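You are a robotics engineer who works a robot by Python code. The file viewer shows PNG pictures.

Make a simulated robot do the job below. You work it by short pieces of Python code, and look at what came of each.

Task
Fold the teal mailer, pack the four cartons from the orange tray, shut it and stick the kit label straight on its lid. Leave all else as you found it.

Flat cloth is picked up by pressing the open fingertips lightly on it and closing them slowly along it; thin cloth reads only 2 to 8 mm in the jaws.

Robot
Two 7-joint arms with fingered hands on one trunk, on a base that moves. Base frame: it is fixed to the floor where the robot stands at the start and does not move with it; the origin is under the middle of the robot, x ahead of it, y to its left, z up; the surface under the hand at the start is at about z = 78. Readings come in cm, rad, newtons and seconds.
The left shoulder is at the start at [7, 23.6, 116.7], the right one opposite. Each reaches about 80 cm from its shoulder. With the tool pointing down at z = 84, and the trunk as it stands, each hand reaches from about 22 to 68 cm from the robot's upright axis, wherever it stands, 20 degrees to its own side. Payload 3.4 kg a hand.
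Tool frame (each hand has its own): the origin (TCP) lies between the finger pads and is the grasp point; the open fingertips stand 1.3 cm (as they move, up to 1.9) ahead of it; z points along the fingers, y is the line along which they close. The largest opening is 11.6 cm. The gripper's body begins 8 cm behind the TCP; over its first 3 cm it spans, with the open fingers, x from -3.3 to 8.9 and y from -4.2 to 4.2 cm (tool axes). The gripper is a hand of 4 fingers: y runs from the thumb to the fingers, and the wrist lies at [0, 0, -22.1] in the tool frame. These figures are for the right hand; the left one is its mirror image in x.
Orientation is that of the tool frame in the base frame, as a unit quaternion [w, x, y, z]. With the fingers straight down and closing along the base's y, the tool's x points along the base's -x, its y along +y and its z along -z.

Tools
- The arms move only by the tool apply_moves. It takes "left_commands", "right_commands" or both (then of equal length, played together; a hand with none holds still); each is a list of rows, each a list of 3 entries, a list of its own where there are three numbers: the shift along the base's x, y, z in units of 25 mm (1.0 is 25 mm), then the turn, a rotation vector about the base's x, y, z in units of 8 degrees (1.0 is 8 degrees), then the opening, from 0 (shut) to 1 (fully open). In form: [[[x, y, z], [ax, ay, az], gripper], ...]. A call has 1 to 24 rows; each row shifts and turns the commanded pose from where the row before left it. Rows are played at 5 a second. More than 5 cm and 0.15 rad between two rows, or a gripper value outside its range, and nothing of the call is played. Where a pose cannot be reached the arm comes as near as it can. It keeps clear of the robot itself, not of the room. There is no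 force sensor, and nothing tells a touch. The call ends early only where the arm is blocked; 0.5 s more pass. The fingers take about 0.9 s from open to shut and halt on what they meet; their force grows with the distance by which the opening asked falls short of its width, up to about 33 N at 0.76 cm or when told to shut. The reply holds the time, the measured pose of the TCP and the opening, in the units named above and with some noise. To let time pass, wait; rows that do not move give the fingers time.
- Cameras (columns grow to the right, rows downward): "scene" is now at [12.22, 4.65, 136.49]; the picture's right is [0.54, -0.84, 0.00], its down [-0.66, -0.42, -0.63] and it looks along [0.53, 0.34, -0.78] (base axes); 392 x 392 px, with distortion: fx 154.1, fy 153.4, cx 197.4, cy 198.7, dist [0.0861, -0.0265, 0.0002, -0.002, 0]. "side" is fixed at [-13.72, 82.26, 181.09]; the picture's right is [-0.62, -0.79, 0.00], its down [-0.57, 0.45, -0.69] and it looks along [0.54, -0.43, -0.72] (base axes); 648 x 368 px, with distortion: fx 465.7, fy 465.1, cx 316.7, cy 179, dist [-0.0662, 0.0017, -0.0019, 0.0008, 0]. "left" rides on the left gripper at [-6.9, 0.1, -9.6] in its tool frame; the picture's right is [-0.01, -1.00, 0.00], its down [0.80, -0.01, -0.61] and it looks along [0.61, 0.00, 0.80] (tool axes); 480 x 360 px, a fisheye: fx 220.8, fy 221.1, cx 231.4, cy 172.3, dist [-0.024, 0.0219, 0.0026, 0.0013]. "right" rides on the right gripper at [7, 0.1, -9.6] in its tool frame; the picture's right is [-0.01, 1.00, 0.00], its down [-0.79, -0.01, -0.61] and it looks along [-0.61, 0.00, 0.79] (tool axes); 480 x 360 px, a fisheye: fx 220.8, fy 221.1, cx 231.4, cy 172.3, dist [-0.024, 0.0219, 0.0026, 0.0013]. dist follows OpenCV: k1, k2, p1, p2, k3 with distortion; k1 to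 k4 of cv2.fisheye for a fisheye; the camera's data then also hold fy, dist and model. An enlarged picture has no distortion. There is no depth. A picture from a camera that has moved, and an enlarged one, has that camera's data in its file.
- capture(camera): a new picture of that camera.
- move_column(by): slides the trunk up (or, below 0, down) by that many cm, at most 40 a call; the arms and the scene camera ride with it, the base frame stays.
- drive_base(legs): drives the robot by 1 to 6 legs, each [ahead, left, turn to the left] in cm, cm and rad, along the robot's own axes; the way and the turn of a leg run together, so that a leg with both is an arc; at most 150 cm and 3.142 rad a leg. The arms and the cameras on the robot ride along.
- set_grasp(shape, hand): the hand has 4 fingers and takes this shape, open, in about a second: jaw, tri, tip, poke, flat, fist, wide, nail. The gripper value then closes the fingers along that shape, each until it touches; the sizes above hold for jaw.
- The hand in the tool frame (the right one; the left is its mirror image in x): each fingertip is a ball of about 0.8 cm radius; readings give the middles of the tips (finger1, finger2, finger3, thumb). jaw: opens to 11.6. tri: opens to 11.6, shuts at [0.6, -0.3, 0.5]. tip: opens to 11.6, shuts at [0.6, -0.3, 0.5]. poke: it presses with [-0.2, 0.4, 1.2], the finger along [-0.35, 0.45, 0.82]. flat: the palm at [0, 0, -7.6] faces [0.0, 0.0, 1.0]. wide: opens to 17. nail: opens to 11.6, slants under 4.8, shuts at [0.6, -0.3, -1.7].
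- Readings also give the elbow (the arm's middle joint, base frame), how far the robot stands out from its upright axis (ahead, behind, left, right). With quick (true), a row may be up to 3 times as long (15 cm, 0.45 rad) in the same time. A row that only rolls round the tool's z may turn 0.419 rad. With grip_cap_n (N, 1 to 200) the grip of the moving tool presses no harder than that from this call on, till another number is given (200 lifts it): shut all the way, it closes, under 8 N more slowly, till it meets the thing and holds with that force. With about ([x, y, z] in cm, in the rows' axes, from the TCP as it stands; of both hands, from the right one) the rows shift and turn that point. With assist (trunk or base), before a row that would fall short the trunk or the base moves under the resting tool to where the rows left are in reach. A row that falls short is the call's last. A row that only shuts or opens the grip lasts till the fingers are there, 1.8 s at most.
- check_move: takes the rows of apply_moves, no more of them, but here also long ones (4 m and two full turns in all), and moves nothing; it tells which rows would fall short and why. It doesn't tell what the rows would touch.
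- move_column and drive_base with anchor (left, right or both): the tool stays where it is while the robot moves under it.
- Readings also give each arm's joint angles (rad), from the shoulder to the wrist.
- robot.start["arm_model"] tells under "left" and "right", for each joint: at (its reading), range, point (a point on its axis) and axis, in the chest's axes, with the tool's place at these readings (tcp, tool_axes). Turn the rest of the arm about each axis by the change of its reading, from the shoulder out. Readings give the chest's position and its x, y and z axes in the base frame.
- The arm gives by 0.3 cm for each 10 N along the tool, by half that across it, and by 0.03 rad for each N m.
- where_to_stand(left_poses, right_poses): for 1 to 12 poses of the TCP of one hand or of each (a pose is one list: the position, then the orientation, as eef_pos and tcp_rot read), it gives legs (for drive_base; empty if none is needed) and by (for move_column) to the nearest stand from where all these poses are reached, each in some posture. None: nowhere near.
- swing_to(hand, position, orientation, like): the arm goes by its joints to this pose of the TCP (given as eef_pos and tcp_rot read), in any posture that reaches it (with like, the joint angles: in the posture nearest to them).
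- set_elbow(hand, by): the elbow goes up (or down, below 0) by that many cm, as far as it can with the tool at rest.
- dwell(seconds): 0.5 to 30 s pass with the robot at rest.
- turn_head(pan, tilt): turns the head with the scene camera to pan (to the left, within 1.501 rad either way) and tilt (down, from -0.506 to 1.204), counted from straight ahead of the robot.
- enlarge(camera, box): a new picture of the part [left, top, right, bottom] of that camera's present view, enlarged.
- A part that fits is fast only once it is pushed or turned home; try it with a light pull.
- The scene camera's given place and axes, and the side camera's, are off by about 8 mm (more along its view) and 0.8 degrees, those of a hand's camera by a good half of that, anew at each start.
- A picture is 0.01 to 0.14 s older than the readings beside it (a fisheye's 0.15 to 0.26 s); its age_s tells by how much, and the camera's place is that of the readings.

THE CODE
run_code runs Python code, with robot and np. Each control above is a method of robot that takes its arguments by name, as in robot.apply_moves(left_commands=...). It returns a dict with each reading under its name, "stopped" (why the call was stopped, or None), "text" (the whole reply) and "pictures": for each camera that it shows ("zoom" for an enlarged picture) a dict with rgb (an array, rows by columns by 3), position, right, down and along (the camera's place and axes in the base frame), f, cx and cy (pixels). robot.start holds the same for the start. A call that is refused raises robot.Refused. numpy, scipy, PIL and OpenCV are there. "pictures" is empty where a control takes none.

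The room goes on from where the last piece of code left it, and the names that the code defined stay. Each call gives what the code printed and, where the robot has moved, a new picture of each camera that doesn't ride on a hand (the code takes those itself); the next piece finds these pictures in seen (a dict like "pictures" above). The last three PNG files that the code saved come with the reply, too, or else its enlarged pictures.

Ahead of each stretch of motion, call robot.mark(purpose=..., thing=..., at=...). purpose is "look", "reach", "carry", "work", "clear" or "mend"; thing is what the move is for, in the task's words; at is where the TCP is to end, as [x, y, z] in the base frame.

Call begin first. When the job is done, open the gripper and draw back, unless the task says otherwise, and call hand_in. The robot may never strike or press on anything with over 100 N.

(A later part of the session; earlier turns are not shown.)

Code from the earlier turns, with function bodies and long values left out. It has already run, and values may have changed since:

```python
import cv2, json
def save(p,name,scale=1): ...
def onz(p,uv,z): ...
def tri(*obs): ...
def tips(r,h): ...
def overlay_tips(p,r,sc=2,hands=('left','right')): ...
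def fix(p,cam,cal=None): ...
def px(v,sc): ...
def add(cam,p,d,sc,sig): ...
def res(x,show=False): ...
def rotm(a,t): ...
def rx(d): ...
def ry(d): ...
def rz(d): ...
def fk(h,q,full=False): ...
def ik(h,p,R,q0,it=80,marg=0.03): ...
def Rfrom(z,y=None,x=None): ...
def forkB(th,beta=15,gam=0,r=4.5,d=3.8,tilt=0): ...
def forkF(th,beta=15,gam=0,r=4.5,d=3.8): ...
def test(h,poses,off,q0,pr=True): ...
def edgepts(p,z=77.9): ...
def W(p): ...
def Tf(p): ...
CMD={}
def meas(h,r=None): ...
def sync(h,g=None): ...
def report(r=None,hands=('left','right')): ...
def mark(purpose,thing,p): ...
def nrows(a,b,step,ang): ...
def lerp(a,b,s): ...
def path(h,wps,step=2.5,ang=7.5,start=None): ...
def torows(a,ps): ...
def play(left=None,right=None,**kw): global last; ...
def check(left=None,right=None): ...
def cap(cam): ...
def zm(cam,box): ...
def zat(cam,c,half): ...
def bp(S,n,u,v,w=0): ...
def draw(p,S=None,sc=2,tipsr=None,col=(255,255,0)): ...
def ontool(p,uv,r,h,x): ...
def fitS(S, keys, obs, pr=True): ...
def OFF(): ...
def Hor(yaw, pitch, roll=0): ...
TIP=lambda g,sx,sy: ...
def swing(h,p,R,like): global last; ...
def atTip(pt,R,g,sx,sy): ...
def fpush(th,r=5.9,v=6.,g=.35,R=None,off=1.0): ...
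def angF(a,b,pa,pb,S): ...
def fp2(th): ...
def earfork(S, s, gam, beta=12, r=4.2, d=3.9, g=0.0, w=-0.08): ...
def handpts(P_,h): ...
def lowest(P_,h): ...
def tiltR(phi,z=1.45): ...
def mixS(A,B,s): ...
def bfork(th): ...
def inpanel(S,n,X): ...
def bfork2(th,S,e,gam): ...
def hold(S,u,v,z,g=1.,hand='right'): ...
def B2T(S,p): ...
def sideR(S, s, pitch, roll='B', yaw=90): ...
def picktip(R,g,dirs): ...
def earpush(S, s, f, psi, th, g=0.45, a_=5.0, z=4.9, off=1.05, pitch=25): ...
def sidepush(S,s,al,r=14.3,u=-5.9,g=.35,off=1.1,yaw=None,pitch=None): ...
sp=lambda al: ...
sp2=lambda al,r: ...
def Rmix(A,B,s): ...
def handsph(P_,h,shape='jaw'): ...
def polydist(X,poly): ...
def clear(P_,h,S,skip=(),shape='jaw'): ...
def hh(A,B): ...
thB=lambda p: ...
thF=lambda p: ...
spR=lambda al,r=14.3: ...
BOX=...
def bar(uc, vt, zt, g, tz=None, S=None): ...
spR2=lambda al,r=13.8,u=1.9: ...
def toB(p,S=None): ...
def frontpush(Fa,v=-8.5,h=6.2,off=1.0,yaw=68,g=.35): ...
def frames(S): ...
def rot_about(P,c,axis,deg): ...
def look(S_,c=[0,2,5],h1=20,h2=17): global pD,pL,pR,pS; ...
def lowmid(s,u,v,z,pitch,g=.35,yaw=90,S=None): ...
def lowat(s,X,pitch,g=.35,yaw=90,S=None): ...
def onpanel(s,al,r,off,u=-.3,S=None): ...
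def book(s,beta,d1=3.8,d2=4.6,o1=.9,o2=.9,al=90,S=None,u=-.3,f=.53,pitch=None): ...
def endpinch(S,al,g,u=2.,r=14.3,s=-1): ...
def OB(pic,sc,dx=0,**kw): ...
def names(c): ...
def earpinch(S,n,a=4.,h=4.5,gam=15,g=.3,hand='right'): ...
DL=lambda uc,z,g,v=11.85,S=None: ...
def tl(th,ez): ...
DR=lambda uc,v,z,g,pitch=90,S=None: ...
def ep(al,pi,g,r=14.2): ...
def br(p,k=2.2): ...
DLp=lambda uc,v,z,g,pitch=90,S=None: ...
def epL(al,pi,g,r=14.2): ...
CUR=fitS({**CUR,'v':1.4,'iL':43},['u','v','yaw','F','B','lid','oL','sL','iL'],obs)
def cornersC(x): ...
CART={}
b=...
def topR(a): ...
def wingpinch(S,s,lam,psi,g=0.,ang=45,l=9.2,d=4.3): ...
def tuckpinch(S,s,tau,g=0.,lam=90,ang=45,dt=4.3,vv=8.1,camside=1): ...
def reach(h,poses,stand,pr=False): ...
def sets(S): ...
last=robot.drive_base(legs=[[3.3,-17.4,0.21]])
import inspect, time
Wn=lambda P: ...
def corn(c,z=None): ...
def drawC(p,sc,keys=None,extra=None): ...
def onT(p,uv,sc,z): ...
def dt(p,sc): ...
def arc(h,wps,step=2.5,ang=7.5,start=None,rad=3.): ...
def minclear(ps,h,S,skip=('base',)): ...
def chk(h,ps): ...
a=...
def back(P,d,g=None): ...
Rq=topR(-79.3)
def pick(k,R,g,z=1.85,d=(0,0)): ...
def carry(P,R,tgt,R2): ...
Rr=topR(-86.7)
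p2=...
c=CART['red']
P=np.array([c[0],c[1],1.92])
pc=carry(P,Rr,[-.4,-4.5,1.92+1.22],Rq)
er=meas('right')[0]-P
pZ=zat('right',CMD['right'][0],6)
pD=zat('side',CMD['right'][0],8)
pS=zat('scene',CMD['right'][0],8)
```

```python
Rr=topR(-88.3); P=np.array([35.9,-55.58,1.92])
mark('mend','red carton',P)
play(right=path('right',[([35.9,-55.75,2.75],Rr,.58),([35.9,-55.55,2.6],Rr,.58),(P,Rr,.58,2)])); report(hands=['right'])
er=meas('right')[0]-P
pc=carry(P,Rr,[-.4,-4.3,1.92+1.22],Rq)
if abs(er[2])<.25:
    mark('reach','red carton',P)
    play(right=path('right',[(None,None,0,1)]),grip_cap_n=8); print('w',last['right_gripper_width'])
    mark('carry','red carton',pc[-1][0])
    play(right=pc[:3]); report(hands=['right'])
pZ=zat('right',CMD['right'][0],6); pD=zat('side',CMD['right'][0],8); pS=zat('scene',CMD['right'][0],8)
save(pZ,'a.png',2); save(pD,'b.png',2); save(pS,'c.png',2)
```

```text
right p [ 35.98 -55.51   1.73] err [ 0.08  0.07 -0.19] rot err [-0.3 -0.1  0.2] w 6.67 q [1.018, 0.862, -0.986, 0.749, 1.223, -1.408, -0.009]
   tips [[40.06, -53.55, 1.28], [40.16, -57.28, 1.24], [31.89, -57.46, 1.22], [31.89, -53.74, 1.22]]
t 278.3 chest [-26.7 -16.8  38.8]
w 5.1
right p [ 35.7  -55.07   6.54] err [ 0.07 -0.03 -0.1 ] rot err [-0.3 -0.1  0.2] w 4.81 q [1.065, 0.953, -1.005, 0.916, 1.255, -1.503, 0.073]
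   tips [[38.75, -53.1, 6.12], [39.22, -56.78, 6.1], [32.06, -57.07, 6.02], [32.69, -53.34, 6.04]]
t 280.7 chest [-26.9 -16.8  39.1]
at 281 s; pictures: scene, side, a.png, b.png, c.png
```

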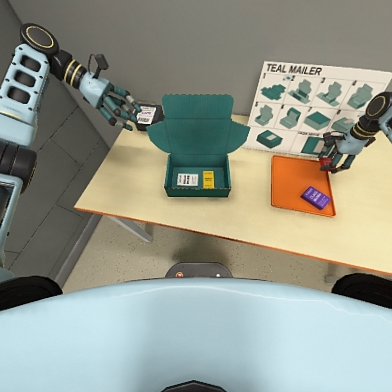

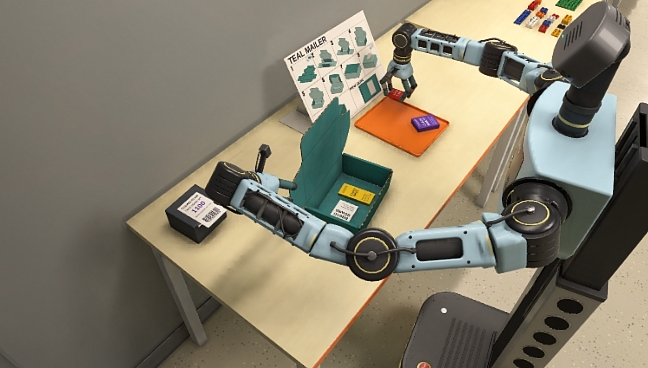

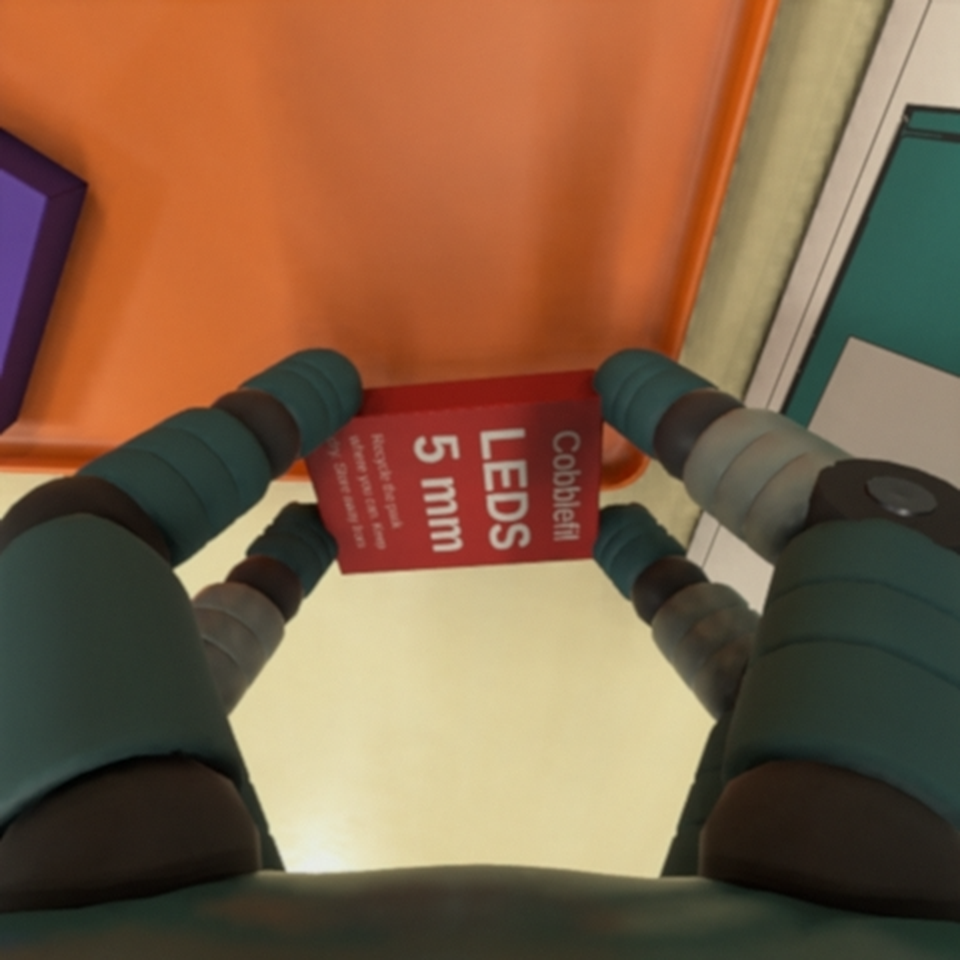

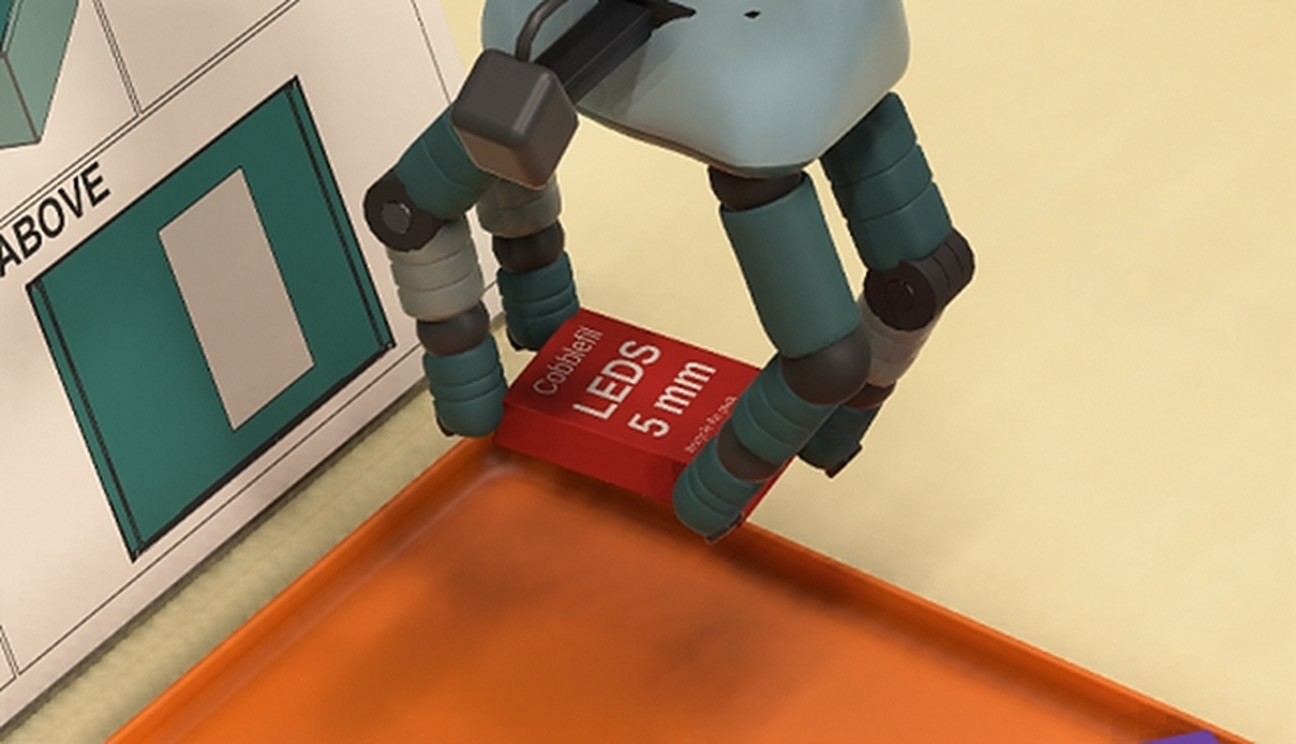

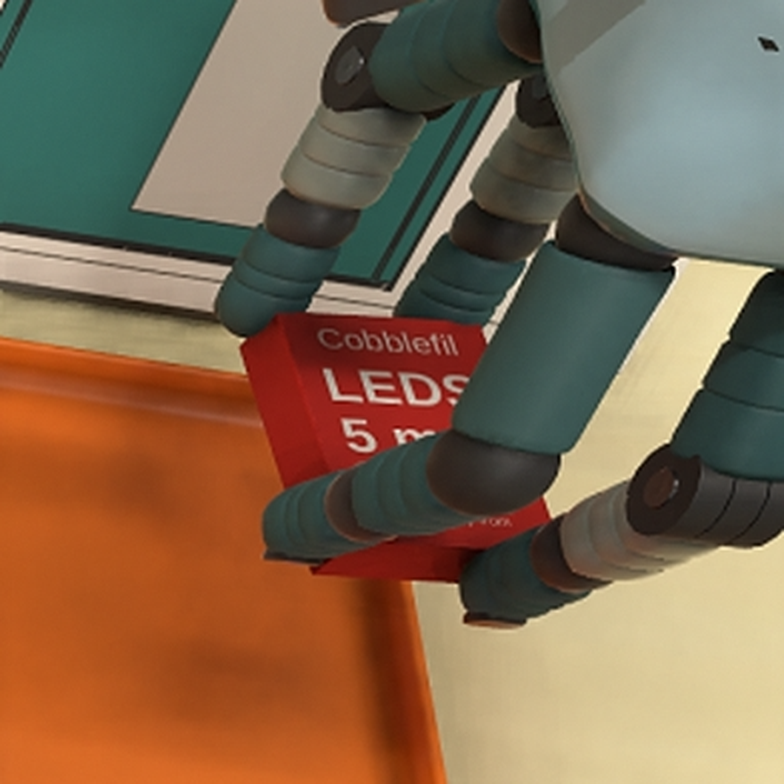

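```python
p_,R_=meas('right'); z=p_[2]-.2
Q=np.array([onT(pZ,q,2,z) for q in ([602,396],[596,558],[342,573])]); print(Q.round(2), np.linalg.norm(Q[0]-Q[1]),np.linalg.norm(Q[1]-Q[2]))
ctr=(Q[0]+Q[2])/2; print(ctr,(ctr-p_)@R_, np.degrees(np.arctan2(*(Q[1]-Q[2])[[1,0]])))
for nm,pp,qs in (('s',pS,([279,316],[484,326])),('d',pD,([506,396],[581,306]))):
    pass
a=tri([(pZ,px([602,396],2)),(pS,px([279,316],2)),(pD,px([506,396],2))]); b=tri([(pZ,px([596,558],2)),(pS,px([484,326],2)),(pD,px([581,306],2))])
print(a,b)
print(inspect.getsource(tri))
```

```text
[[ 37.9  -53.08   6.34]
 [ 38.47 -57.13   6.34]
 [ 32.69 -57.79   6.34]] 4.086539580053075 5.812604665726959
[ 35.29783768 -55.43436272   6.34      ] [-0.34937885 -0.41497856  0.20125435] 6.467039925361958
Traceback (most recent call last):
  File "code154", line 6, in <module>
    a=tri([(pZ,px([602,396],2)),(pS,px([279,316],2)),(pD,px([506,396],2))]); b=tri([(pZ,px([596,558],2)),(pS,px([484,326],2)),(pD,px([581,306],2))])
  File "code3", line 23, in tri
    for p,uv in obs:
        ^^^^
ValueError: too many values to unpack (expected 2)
at 281 s; pictures: none, as the robot has not moved
```

```python
R2=topR(-83); T=B2T(BOX,[0,-4.05,3.06])
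pc2=arc('right',[([33.5,-51,9],Rr,0),([23,-29,12],R2,0),(B2T(BOX,[0,-4.05,12]),R2,0),(T+[0,0,1.3],R2,0)],step=2.3)+[[T+[0,0,.4],R2,0],[T,R2,0]]
print(len(pc2),minclear([[a,b,.52] for a,b,_ in pc2],'right',CUR))
mark('carry','red carton',T)
play(right=pc2); report(hands=['right'])
look(CUR,[0,0,3],14,14)
```

```text
27 (25, (1.8, 'B', 'pip'), array([ 0. , -4. ,  3.5]))
right p [ 22.15 -10.5    2.93] err [-0.1  -0.02 -0.13] rot err [-0.2  0.1 -0.2] w 4.76 q [1.04, 0.274, -1.26, 1.36, 1.042, -1.6, 1.091]
   tips [[24.93, -8.23, 2.53], [25.8, -11.9, 2.47], [18.7, -12.81, 2.43], [19.16, -9.0, 2.49]]
t 287.5 chest [-26.9 -16.7  38.8]
at 288 s; pictures: scene, side, a.png, b.png, c.png
```

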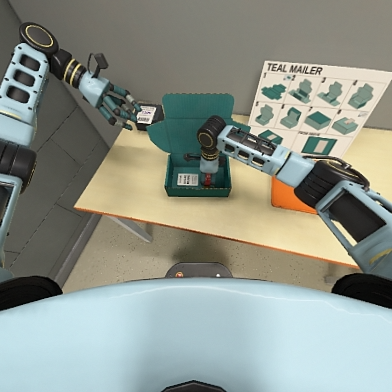

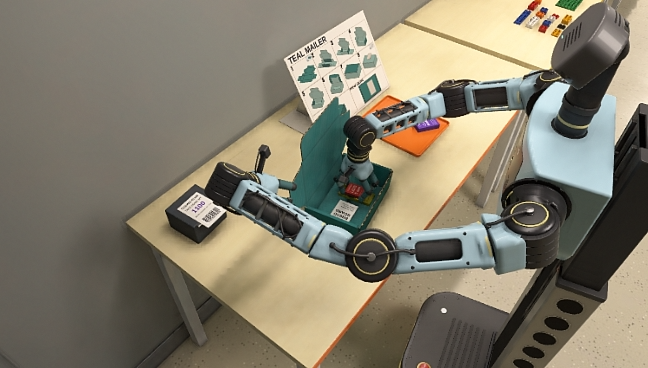

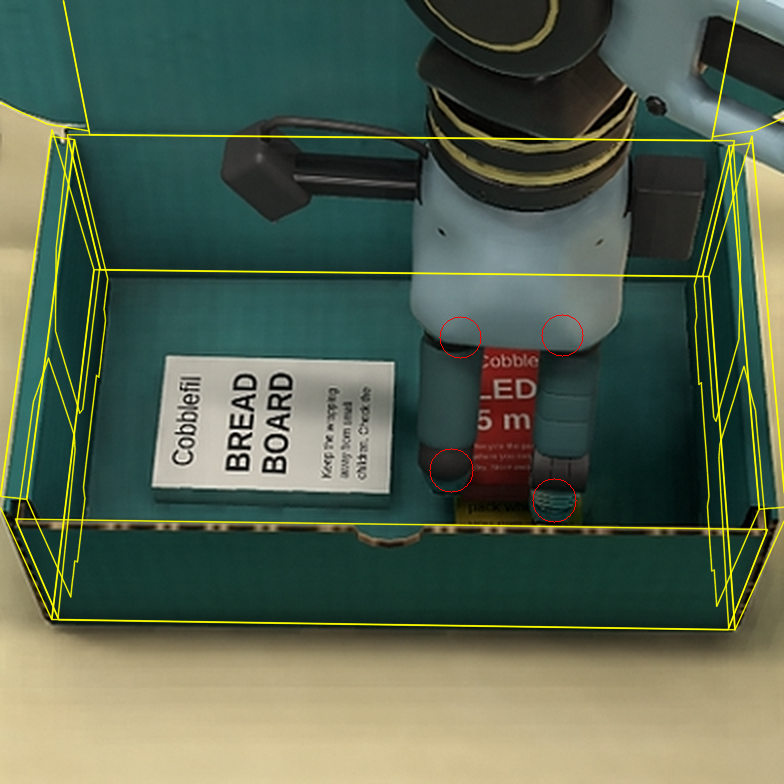

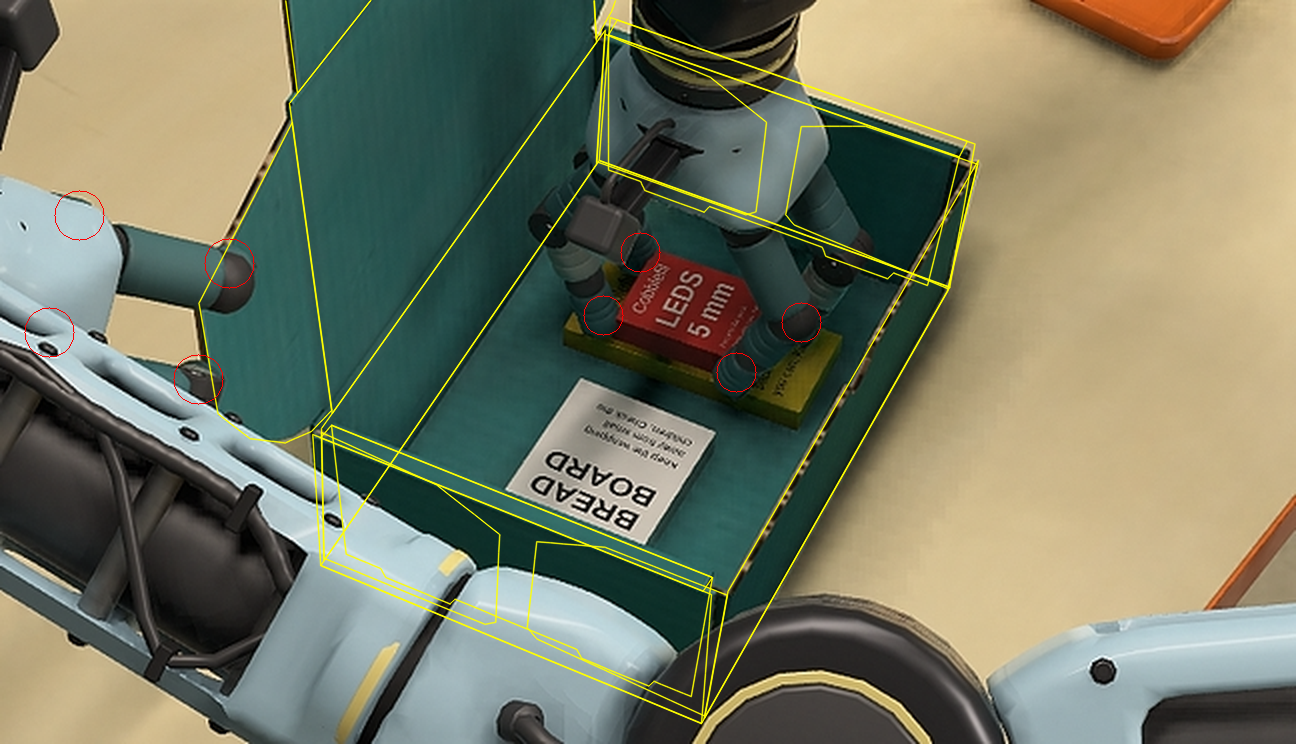

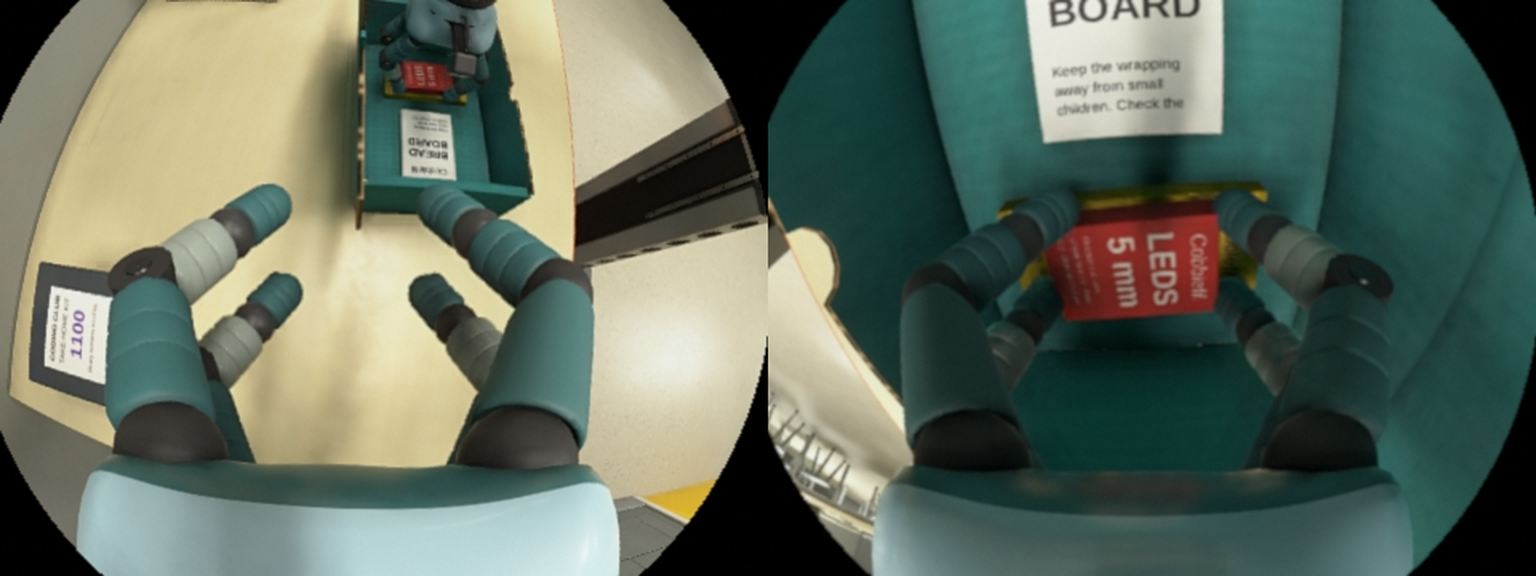

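```python
mark('clear','red carton',B2T(BOX,[0,-4.05,11.5]))
play(right=path('right',[(CMD['right'][0]+[0,0,.15],None,.62,1)]))
c=CART['purple']; Rp=topR(-124.2)
p2=arc('right',[(B2T(BOX,[0,-4.05,11.6]),R2,.62),([22,-28,11.6],topR(-100),.62),([22.1,-50,9.],Rp,.62),([c[0],c[1],6],Rp,.62)])
print(minclear(p2,'right',CUR))
mark('reach','purple carton',[c[0],c[1],1.95])
play(right=p2); report(hands=['right'])
pZ=zat('right',[c[0],c[1],1.4],6); pD=zat('side',[c[0],c[1],1.5],8); pS=zat('scene',B2T(BOX,[0,0,3]),14)
save(drawC(pZ,2,['purple']),'a.png'); save(drawC(pD,2,['purple']),'b.png'); save(draw(pS,CUR,2),'c.png')
```

```text
(0, (1.8, 'lid', 'pip'), array([-0. , -4. ,  5.8]))
right p [ 21.94 -52.4    6.04] err [-0.21  0.11  0.04] rot err [0.  0.  0.2] w 7.35 q [0.667, 1.473, -0.939, 1.766, 1.44, -1.321, 1.091]
   tips [[26.63, -53.37, 5.57], [24.54, -56.45, 5.61], [17.14, -51.58, 5.48], [19.23, -48.28, 5.57]]
t 293.7 chest [-26.8 -16.9  38.8]
at 294 s; pictures: scene, side, a.png, b.png, c.png
```

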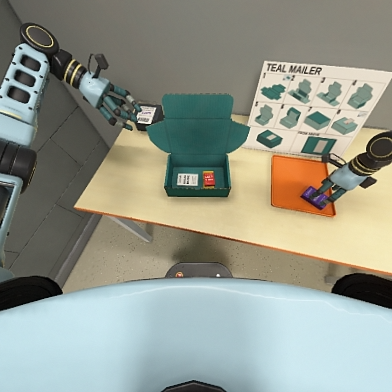

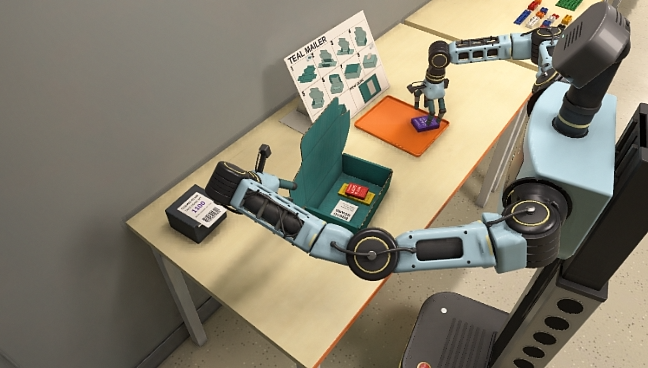

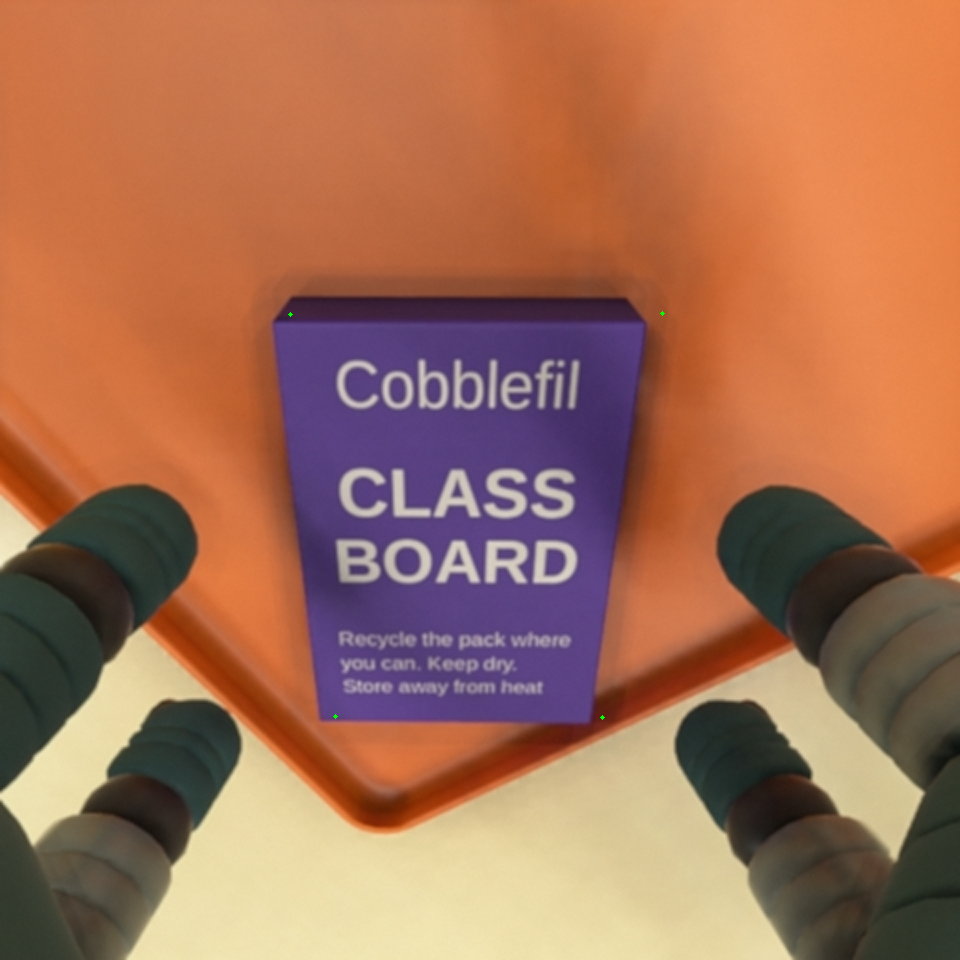

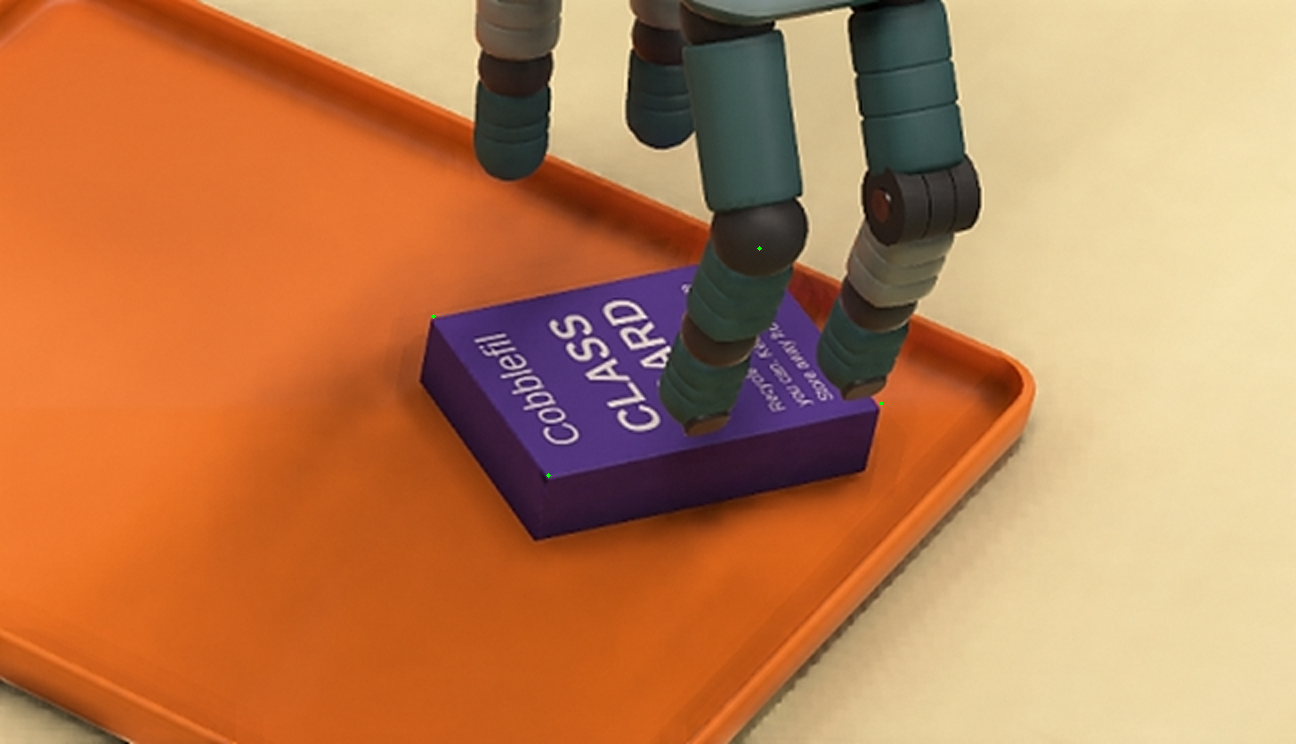

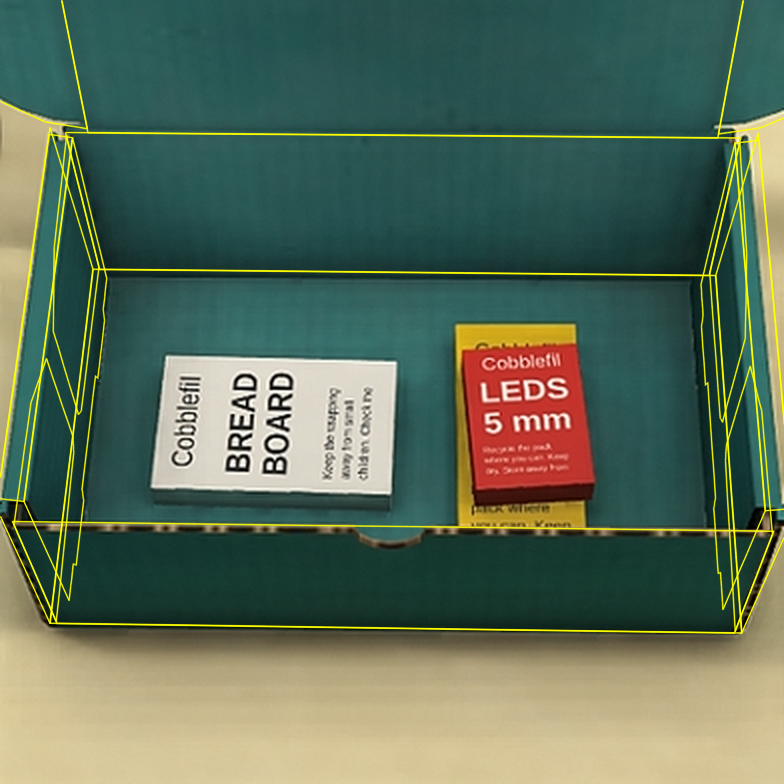

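```python
P=np.array([CART['purple'][0],CART['purple'][1],2.0])
pc=carry(P,Rp,[-.15,4.4,2.0+1.25],Rq)
print(len(pc),minclear([[a,b,.5] for a,b,_ in pc],'right',CUR))
P=pick('purple',Rp,.62,z=2.0)
mark('carry','purple carton',pc[-1][0])
play(right=pc[:5]); w=last['right_gripper_width']; print(w)
if 5.0<w<6:
    play(right=pc[5:])
report(hands=['right'])
look(CUR,[0,0,3],14,14)
```

```text
29 (27, (2.1, 'B', 'pip'), array([-0.1,  4.4,  3.6]))
right p [ 22.14 -52.42   1.89] err [-0.01  0.1  -0.11] rot err [0.1 0.1 0.2] w 7.35 q [0.616, 1.41, -0.972, 1.698, 1.388, -1.246, 1.084]
   tips [[26.83, -53.39, 1.41], [24.74, -56.47, 1.45], [17.34, -51.59, 1.34], [19.43, -48.3, 1.43]]
t 294.7 chest [-26.8 -16.9  38.8]
w 5.34
5.34
right p [20.34 -2.11  3.31] err [-0.19  0.09  0.06] rot err [-0.1 -0.1 -0. ] w 5.34 q [1.091, -0.014, -1.293, 1.086, 1.014, -1.574, 1.058]
   tips [[23.34, 0.31, 2.8], [24.16, -3.34, 2.81], [17.27, -4.56, 2.79], [16.59, -0.9, 2.88]]
t 303.6 chest [-26.8 -16.6  38.8]
at 304 s; pictures: scene, side, a.png, b.png, c.png
```

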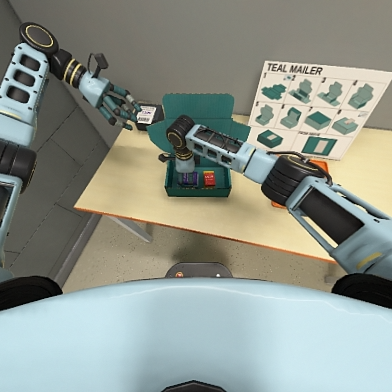

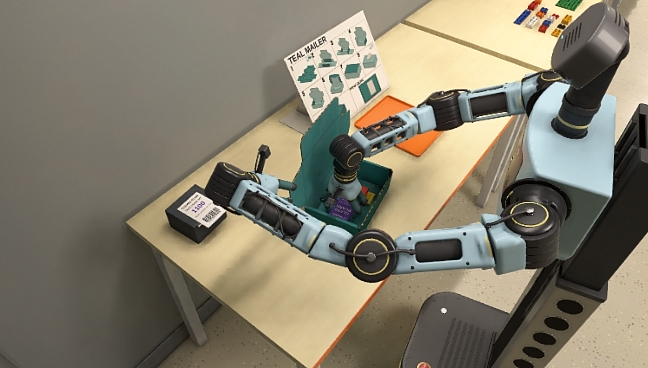

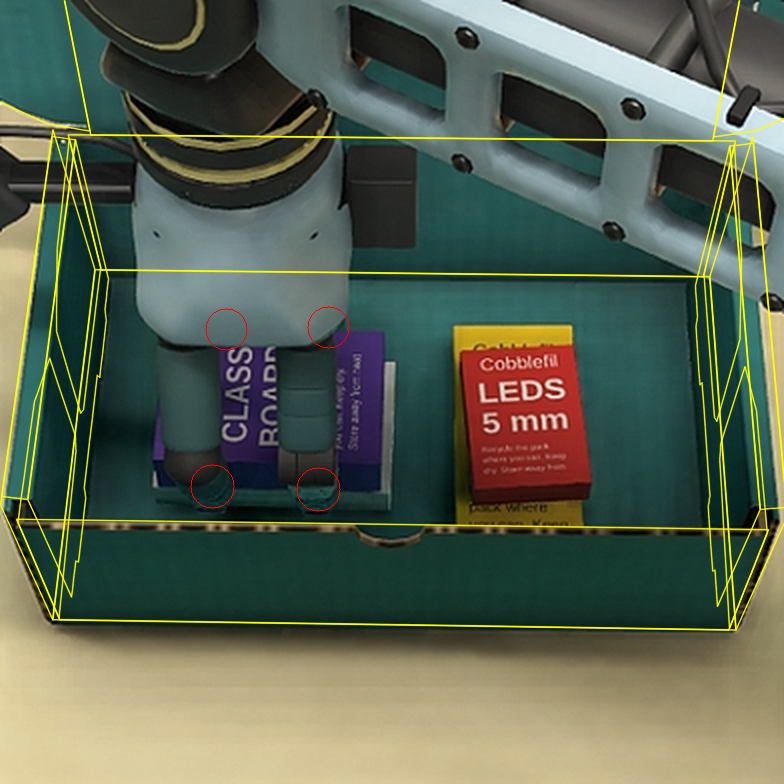

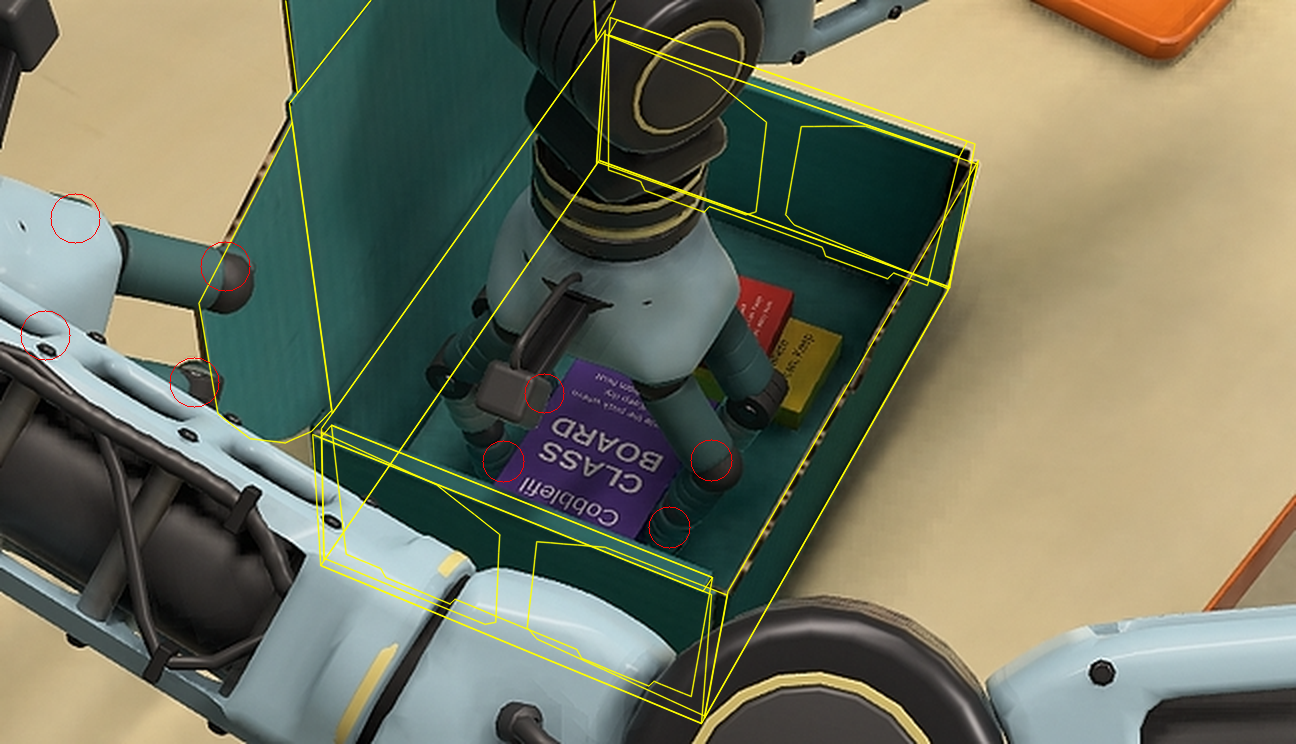

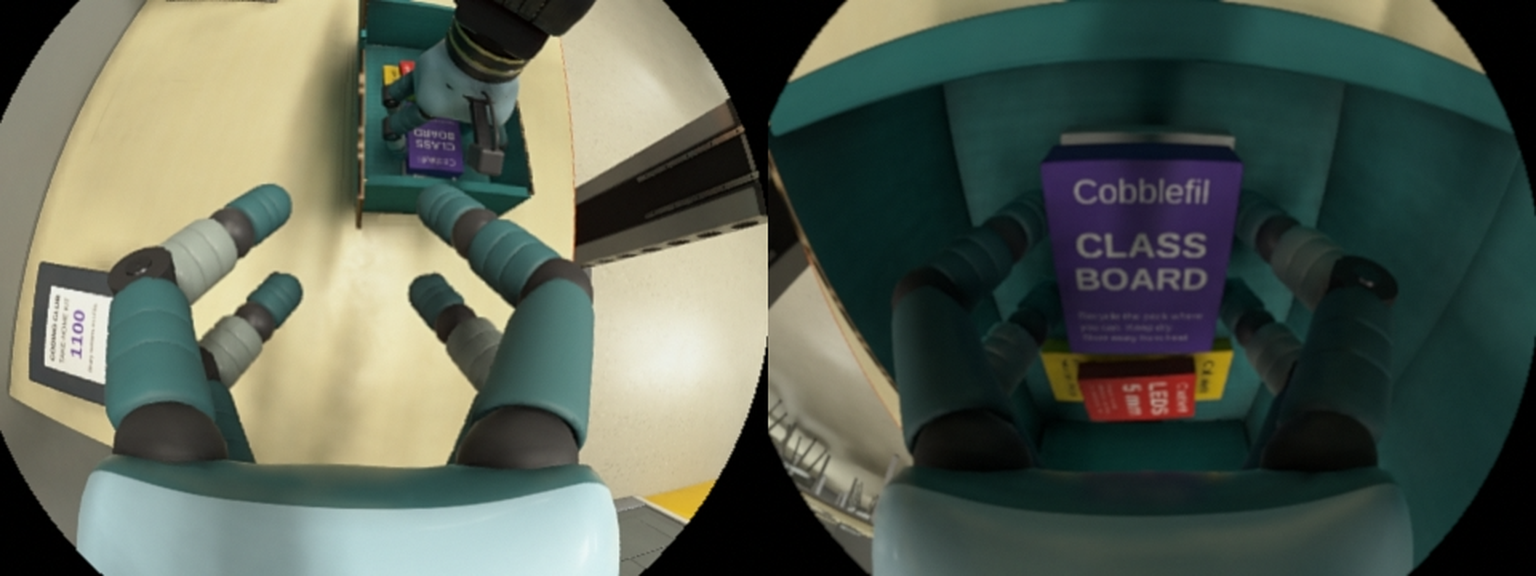

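```python
p1_=zat('side',[48,-46,12],16); p2_=zat('scene',[48,-52,9],11)
save(p1_,'a.png',2); save(p2_,'b.png',2)
import glob; print(sorted(glob.glob('*.png'))[:40]); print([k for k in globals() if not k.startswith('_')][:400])
```

```text
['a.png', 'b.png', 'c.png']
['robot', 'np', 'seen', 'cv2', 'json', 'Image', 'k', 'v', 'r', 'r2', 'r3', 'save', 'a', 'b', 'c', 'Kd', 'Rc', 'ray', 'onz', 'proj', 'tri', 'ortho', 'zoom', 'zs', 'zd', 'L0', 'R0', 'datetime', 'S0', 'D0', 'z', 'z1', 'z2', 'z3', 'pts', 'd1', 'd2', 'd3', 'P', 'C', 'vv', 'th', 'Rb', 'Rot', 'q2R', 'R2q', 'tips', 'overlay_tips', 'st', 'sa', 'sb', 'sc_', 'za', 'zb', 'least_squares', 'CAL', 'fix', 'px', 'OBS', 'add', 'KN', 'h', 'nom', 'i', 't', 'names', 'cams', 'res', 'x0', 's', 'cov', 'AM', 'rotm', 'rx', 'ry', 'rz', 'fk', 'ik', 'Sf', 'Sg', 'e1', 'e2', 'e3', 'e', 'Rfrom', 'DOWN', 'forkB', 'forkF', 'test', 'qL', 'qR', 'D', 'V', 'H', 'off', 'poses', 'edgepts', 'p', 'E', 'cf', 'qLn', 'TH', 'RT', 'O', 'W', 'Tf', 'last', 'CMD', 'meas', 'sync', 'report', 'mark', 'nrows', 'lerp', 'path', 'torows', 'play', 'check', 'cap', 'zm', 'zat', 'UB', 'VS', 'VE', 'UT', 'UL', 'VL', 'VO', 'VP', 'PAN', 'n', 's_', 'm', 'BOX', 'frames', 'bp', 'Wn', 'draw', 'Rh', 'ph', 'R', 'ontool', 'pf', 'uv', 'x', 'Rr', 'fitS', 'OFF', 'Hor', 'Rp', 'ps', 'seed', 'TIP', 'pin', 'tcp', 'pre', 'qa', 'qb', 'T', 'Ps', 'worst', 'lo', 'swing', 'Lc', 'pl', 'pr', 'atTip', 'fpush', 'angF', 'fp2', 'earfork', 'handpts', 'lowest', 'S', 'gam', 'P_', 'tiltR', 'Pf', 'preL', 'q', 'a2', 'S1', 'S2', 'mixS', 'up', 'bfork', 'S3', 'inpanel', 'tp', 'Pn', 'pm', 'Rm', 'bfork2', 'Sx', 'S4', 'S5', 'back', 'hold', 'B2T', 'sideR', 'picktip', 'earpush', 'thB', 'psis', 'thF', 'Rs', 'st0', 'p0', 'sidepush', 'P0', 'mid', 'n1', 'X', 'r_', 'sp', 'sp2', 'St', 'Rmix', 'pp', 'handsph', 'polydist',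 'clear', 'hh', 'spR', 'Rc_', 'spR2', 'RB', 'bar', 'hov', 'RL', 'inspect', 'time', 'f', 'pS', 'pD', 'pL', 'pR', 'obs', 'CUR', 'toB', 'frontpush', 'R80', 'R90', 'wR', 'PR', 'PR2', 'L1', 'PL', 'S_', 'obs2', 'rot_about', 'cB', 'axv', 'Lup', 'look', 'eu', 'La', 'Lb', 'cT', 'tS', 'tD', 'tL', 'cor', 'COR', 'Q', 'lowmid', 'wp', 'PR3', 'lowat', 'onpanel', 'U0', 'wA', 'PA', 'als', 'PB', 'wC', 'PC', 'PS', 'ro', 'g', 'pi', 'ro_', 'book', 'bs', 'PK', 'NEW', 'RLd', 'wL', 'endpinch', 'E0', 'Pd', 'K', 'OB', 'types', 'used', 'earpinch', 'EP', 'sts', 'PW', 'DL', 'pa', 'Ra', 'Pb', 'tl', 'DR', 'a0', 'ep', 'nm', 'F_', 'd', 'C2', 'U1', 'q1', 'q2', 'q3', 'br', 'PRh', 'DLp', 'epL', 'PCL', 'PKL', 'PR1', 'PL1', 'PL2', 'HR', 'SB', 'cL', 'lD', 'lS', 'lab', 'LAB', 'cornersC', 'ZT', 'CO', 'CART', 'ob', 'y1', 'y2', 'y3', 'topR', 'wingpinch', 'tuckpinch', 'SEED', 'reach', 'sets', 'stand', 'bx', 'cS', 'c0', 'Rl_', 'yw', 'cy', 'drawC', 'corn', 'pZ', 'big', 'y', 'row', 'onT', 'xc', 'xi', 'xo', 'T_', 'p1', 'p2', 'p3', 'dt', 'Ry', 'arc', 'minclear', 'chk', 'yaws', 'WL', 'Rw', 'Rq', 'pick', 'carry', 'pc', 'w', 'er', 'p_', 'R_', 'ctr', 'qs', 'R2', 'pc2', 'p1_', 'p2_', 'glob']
at 304 s; pictures: a.png, b.png
```

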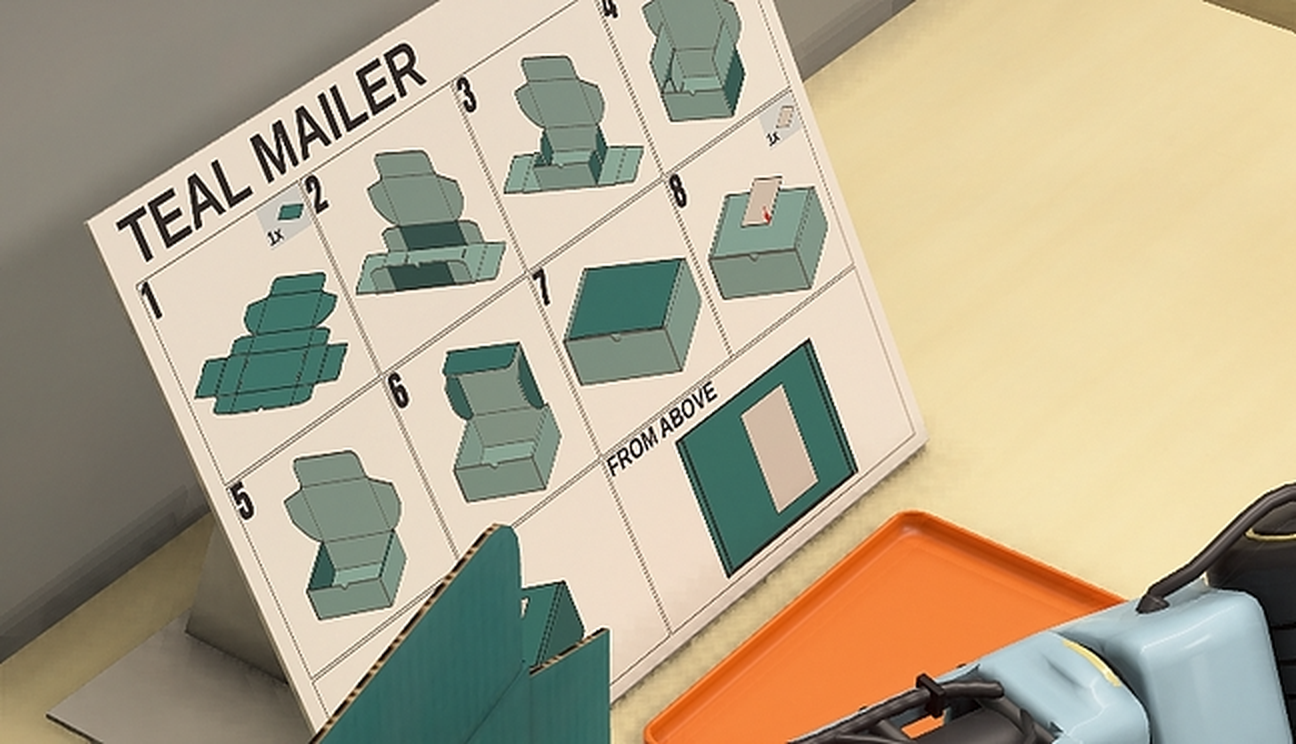

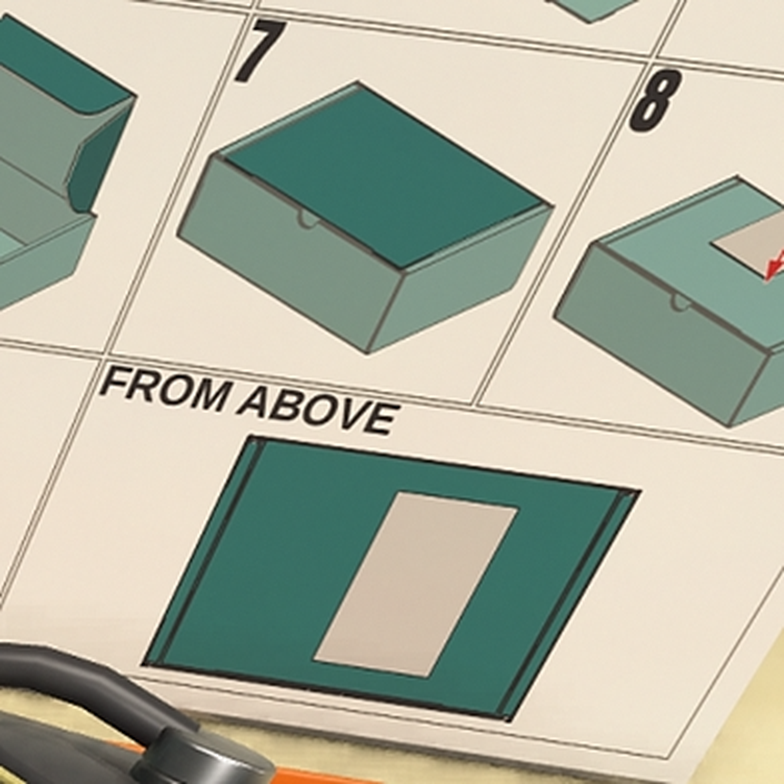

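```python
Hm=cv2.getPerspectiveTransform(np.float32([[250,437],[640,491],[510,720],[143,664]]),np.float32([[-12.1,7.9],[12.1,7.9],[12.1,-7.9],[-12.1,-7.9]]))
print(cv2.perspectiveTransform(np.float32([[[398,491],[519,508],[430,677],[313,659]]]),Hm).round(2))
Hm=cv2.getPerspectiveTransform(np.float32([[678,441],[809,339],[858,472],[729,578]]),np.float32([[-12.1,7.9],[12.1,7.9],[12.1,-7.9],[-12.1,-7.9]]))
print(cv2.perspectiveTransform(np.float32([[[741,410],[779,383],[818,483],[780,514]]]),Hm).round(2))
ps_=cap('scene'); print('table edge',[Tf(onz(ps_,q,77.9)).round(1) for q in ([75,209],[200,231],[330,259])])
S=dict(CUR)
for tau in (0,30,60,90,112):
    P=tuckpinch(S,-1,tau,lam=95.5); print('tuck',tau,toB(P[0]).round(1),clear(P,'right',{**S,'B':90,'lid':-5.5,'tuck':tau},('tuck',)),hh(wingpinch(S,1,95.5,0),P), clear(wingpinch(S,1,95.5,0),'left',{**S,'B':90,'lid':-5.5,'tuck':tau},('wL',)))
for tk in (55,65):
  for lam,psi in ((95,0),(95,30),(95,60),(95,95),(70,93),(55,92),(48,92),(45,92)):
    Q={**S,'B':90,'lid':90-lam,'tuck':tk,'wL':psi,'wR':psi}
    A=wingpinch(S,1,lam,psi);B_=wingpinch(S,-1,lam,psi)
    print(tk,lam,psi,clear(A,'left',Q,('wL',)),clear(B_,'right',Q,('wR',)),hh(A,B_),toB(A[0]).round(1))
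```

```text
[[[-1.79  5.83]
  [ 5.75  5.83]
  [ 5.91 -5.84]
  [-1.73 -5.81]]]
[[[-1.61  6.27]
  [ 5.31  6.02]
  [ 5.61 -5.92]
  [-1.55 -5.92]]]
table edge [array([-0.8, 37.1,  0. ]), array([  0.1, -11.6,   0. ]), array([  0.2, -54.7,   0. ])]
tuck 0 [ 9.7 -8.5 27.4] (2.1, 'lid', 'tip') (21.3, 'tip', 'tip') (2.1, 'lid', 'tip')
tuck 30 [ 7.4 -8.5 27. ] (2.1, 'lid', 'tip') (21.0, 'tip', 'tip') (2.1, 'lid', 'tip')
tuck 60 [ 5.5 -8.5 25.5] (2.2, 'lid', 'tip') (20.5, 'tip', 'tip') (2.1, 'lid', 'tip')
tuck 90 [ 4.6 -8.5 23.3] (2.1, 'lid', 'tip') (19.9, 'tip', 'tip') (2.1, 'lid', 'tip')
tuck 112 [ 4.8 -8.5 21.5] (1.6, 'lid', 'tip') (19.5, 'tip', 'tip') (2.1, 'lid', 'tip')
55 95 0 (2.1, 'lid', 'tip') (2.1, 'lid', 'tip') (26.3, 'tip', 'tip') [ 8.7 15.7 17.4]
55 95 30 (2.1, 'lid', 'tip') (2.1, 'lid', 'tip') (24.7, 'tip', 'tip') [ 6.4 15.1 17.6]
55 95 60 (2.2, 'lid', 'tip') (2.2, 'lid', 'tip') (19.4, 'pip', 'pip') [ 4.6 13.4 17.7]
55 95 95 (1.0, 'tuck', 'cam') (1.0, 'tuck', 'cam') (8.7, 'wrist', 'wrist') [ 4.  10.7 17.8]
55 70 93 (1.1, 'tuck', 'cam') (1.1, 'tuck', 'cam') (10.1, 'wrist', 'wrist') [ 0.2 10.9 15.3]
55 55 92 (1.2, 'tuck', 'cam') (1.2, 'tuck', 'cam') (10.8, 'wrist', 'wrist') [-1.5 10.9 13. ]
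55 48 92 (0.8, 'sL', 'fin') (0.8, 'sR', 'fin') (10.8, 'wrist', 'wrist') [-2.1 10.9 11.9]
55 45 92 (0.3, 'sL', 'fin') (0.3, 'sR', 'fin') (10.8, 'wrist', 'wrist') [-2.2 10.9 11.3]
65 95 0 (2.1, 'lid', 'tip') (2.1, 'lid', 'tip') (26.3, 'tip', 'tip') [ 8.7 15.7 17.4]
65 95 30 (2.1, 'lid', 'tip') (2.1, 'lid', 'tip') (24.7, 'tip', 'tip') [ 6.4 15.1 17.6]
65 95 60 (2.2, 'lid', 'tip') (2.2, 'lid', 'tip') (19.4, 'pip', 'pip') [ 4.6 13.4 17.7]
65 95 95 (1.7, 'tuck', 'body') (1.7, 'tuck', 'body') (8.7, 'wrist', 'wrist') [ 4.  10.7 17.8]
65 70 93 (1.8, 'tuck', 'prox') (1.8, 'tuck', 'prox') (10.1, 'wrist', 'wrist') [ 0.2 10.9 15.3]
65 55 92 (1.8, 'tuck', 'prox') (1.8, 'tuck', 'prox') (10.8, 'wrist', 'wrist') [-1.5 10.9 13. ]
65 48 92 (0.8, 'sL', 'fin') (0.8, 'sR', 'fin') (10.8, 'wrist', 'wrist') [-2.1 10.9 11.9]
65 45 92 (0.3, 'sL', 'fin') (0.3, 'sR', 'fin') (10.8, 'wrist', 'wrist') [-2.2 10.9 11.3]
at 304 s; pictures: none, as the robot has not moved
```

```python
ps_=cap('scene')
save(zm('scene',[294,128,344,168]),'a.png',2.5); save(zm('scene',[320,105,372,145]),'b.png',2.5); save(zm('scene',[254,120,300,160]),'c.png',2.5)
```

```text
at 304 s; pictures: a.png, b.png, c.png
```

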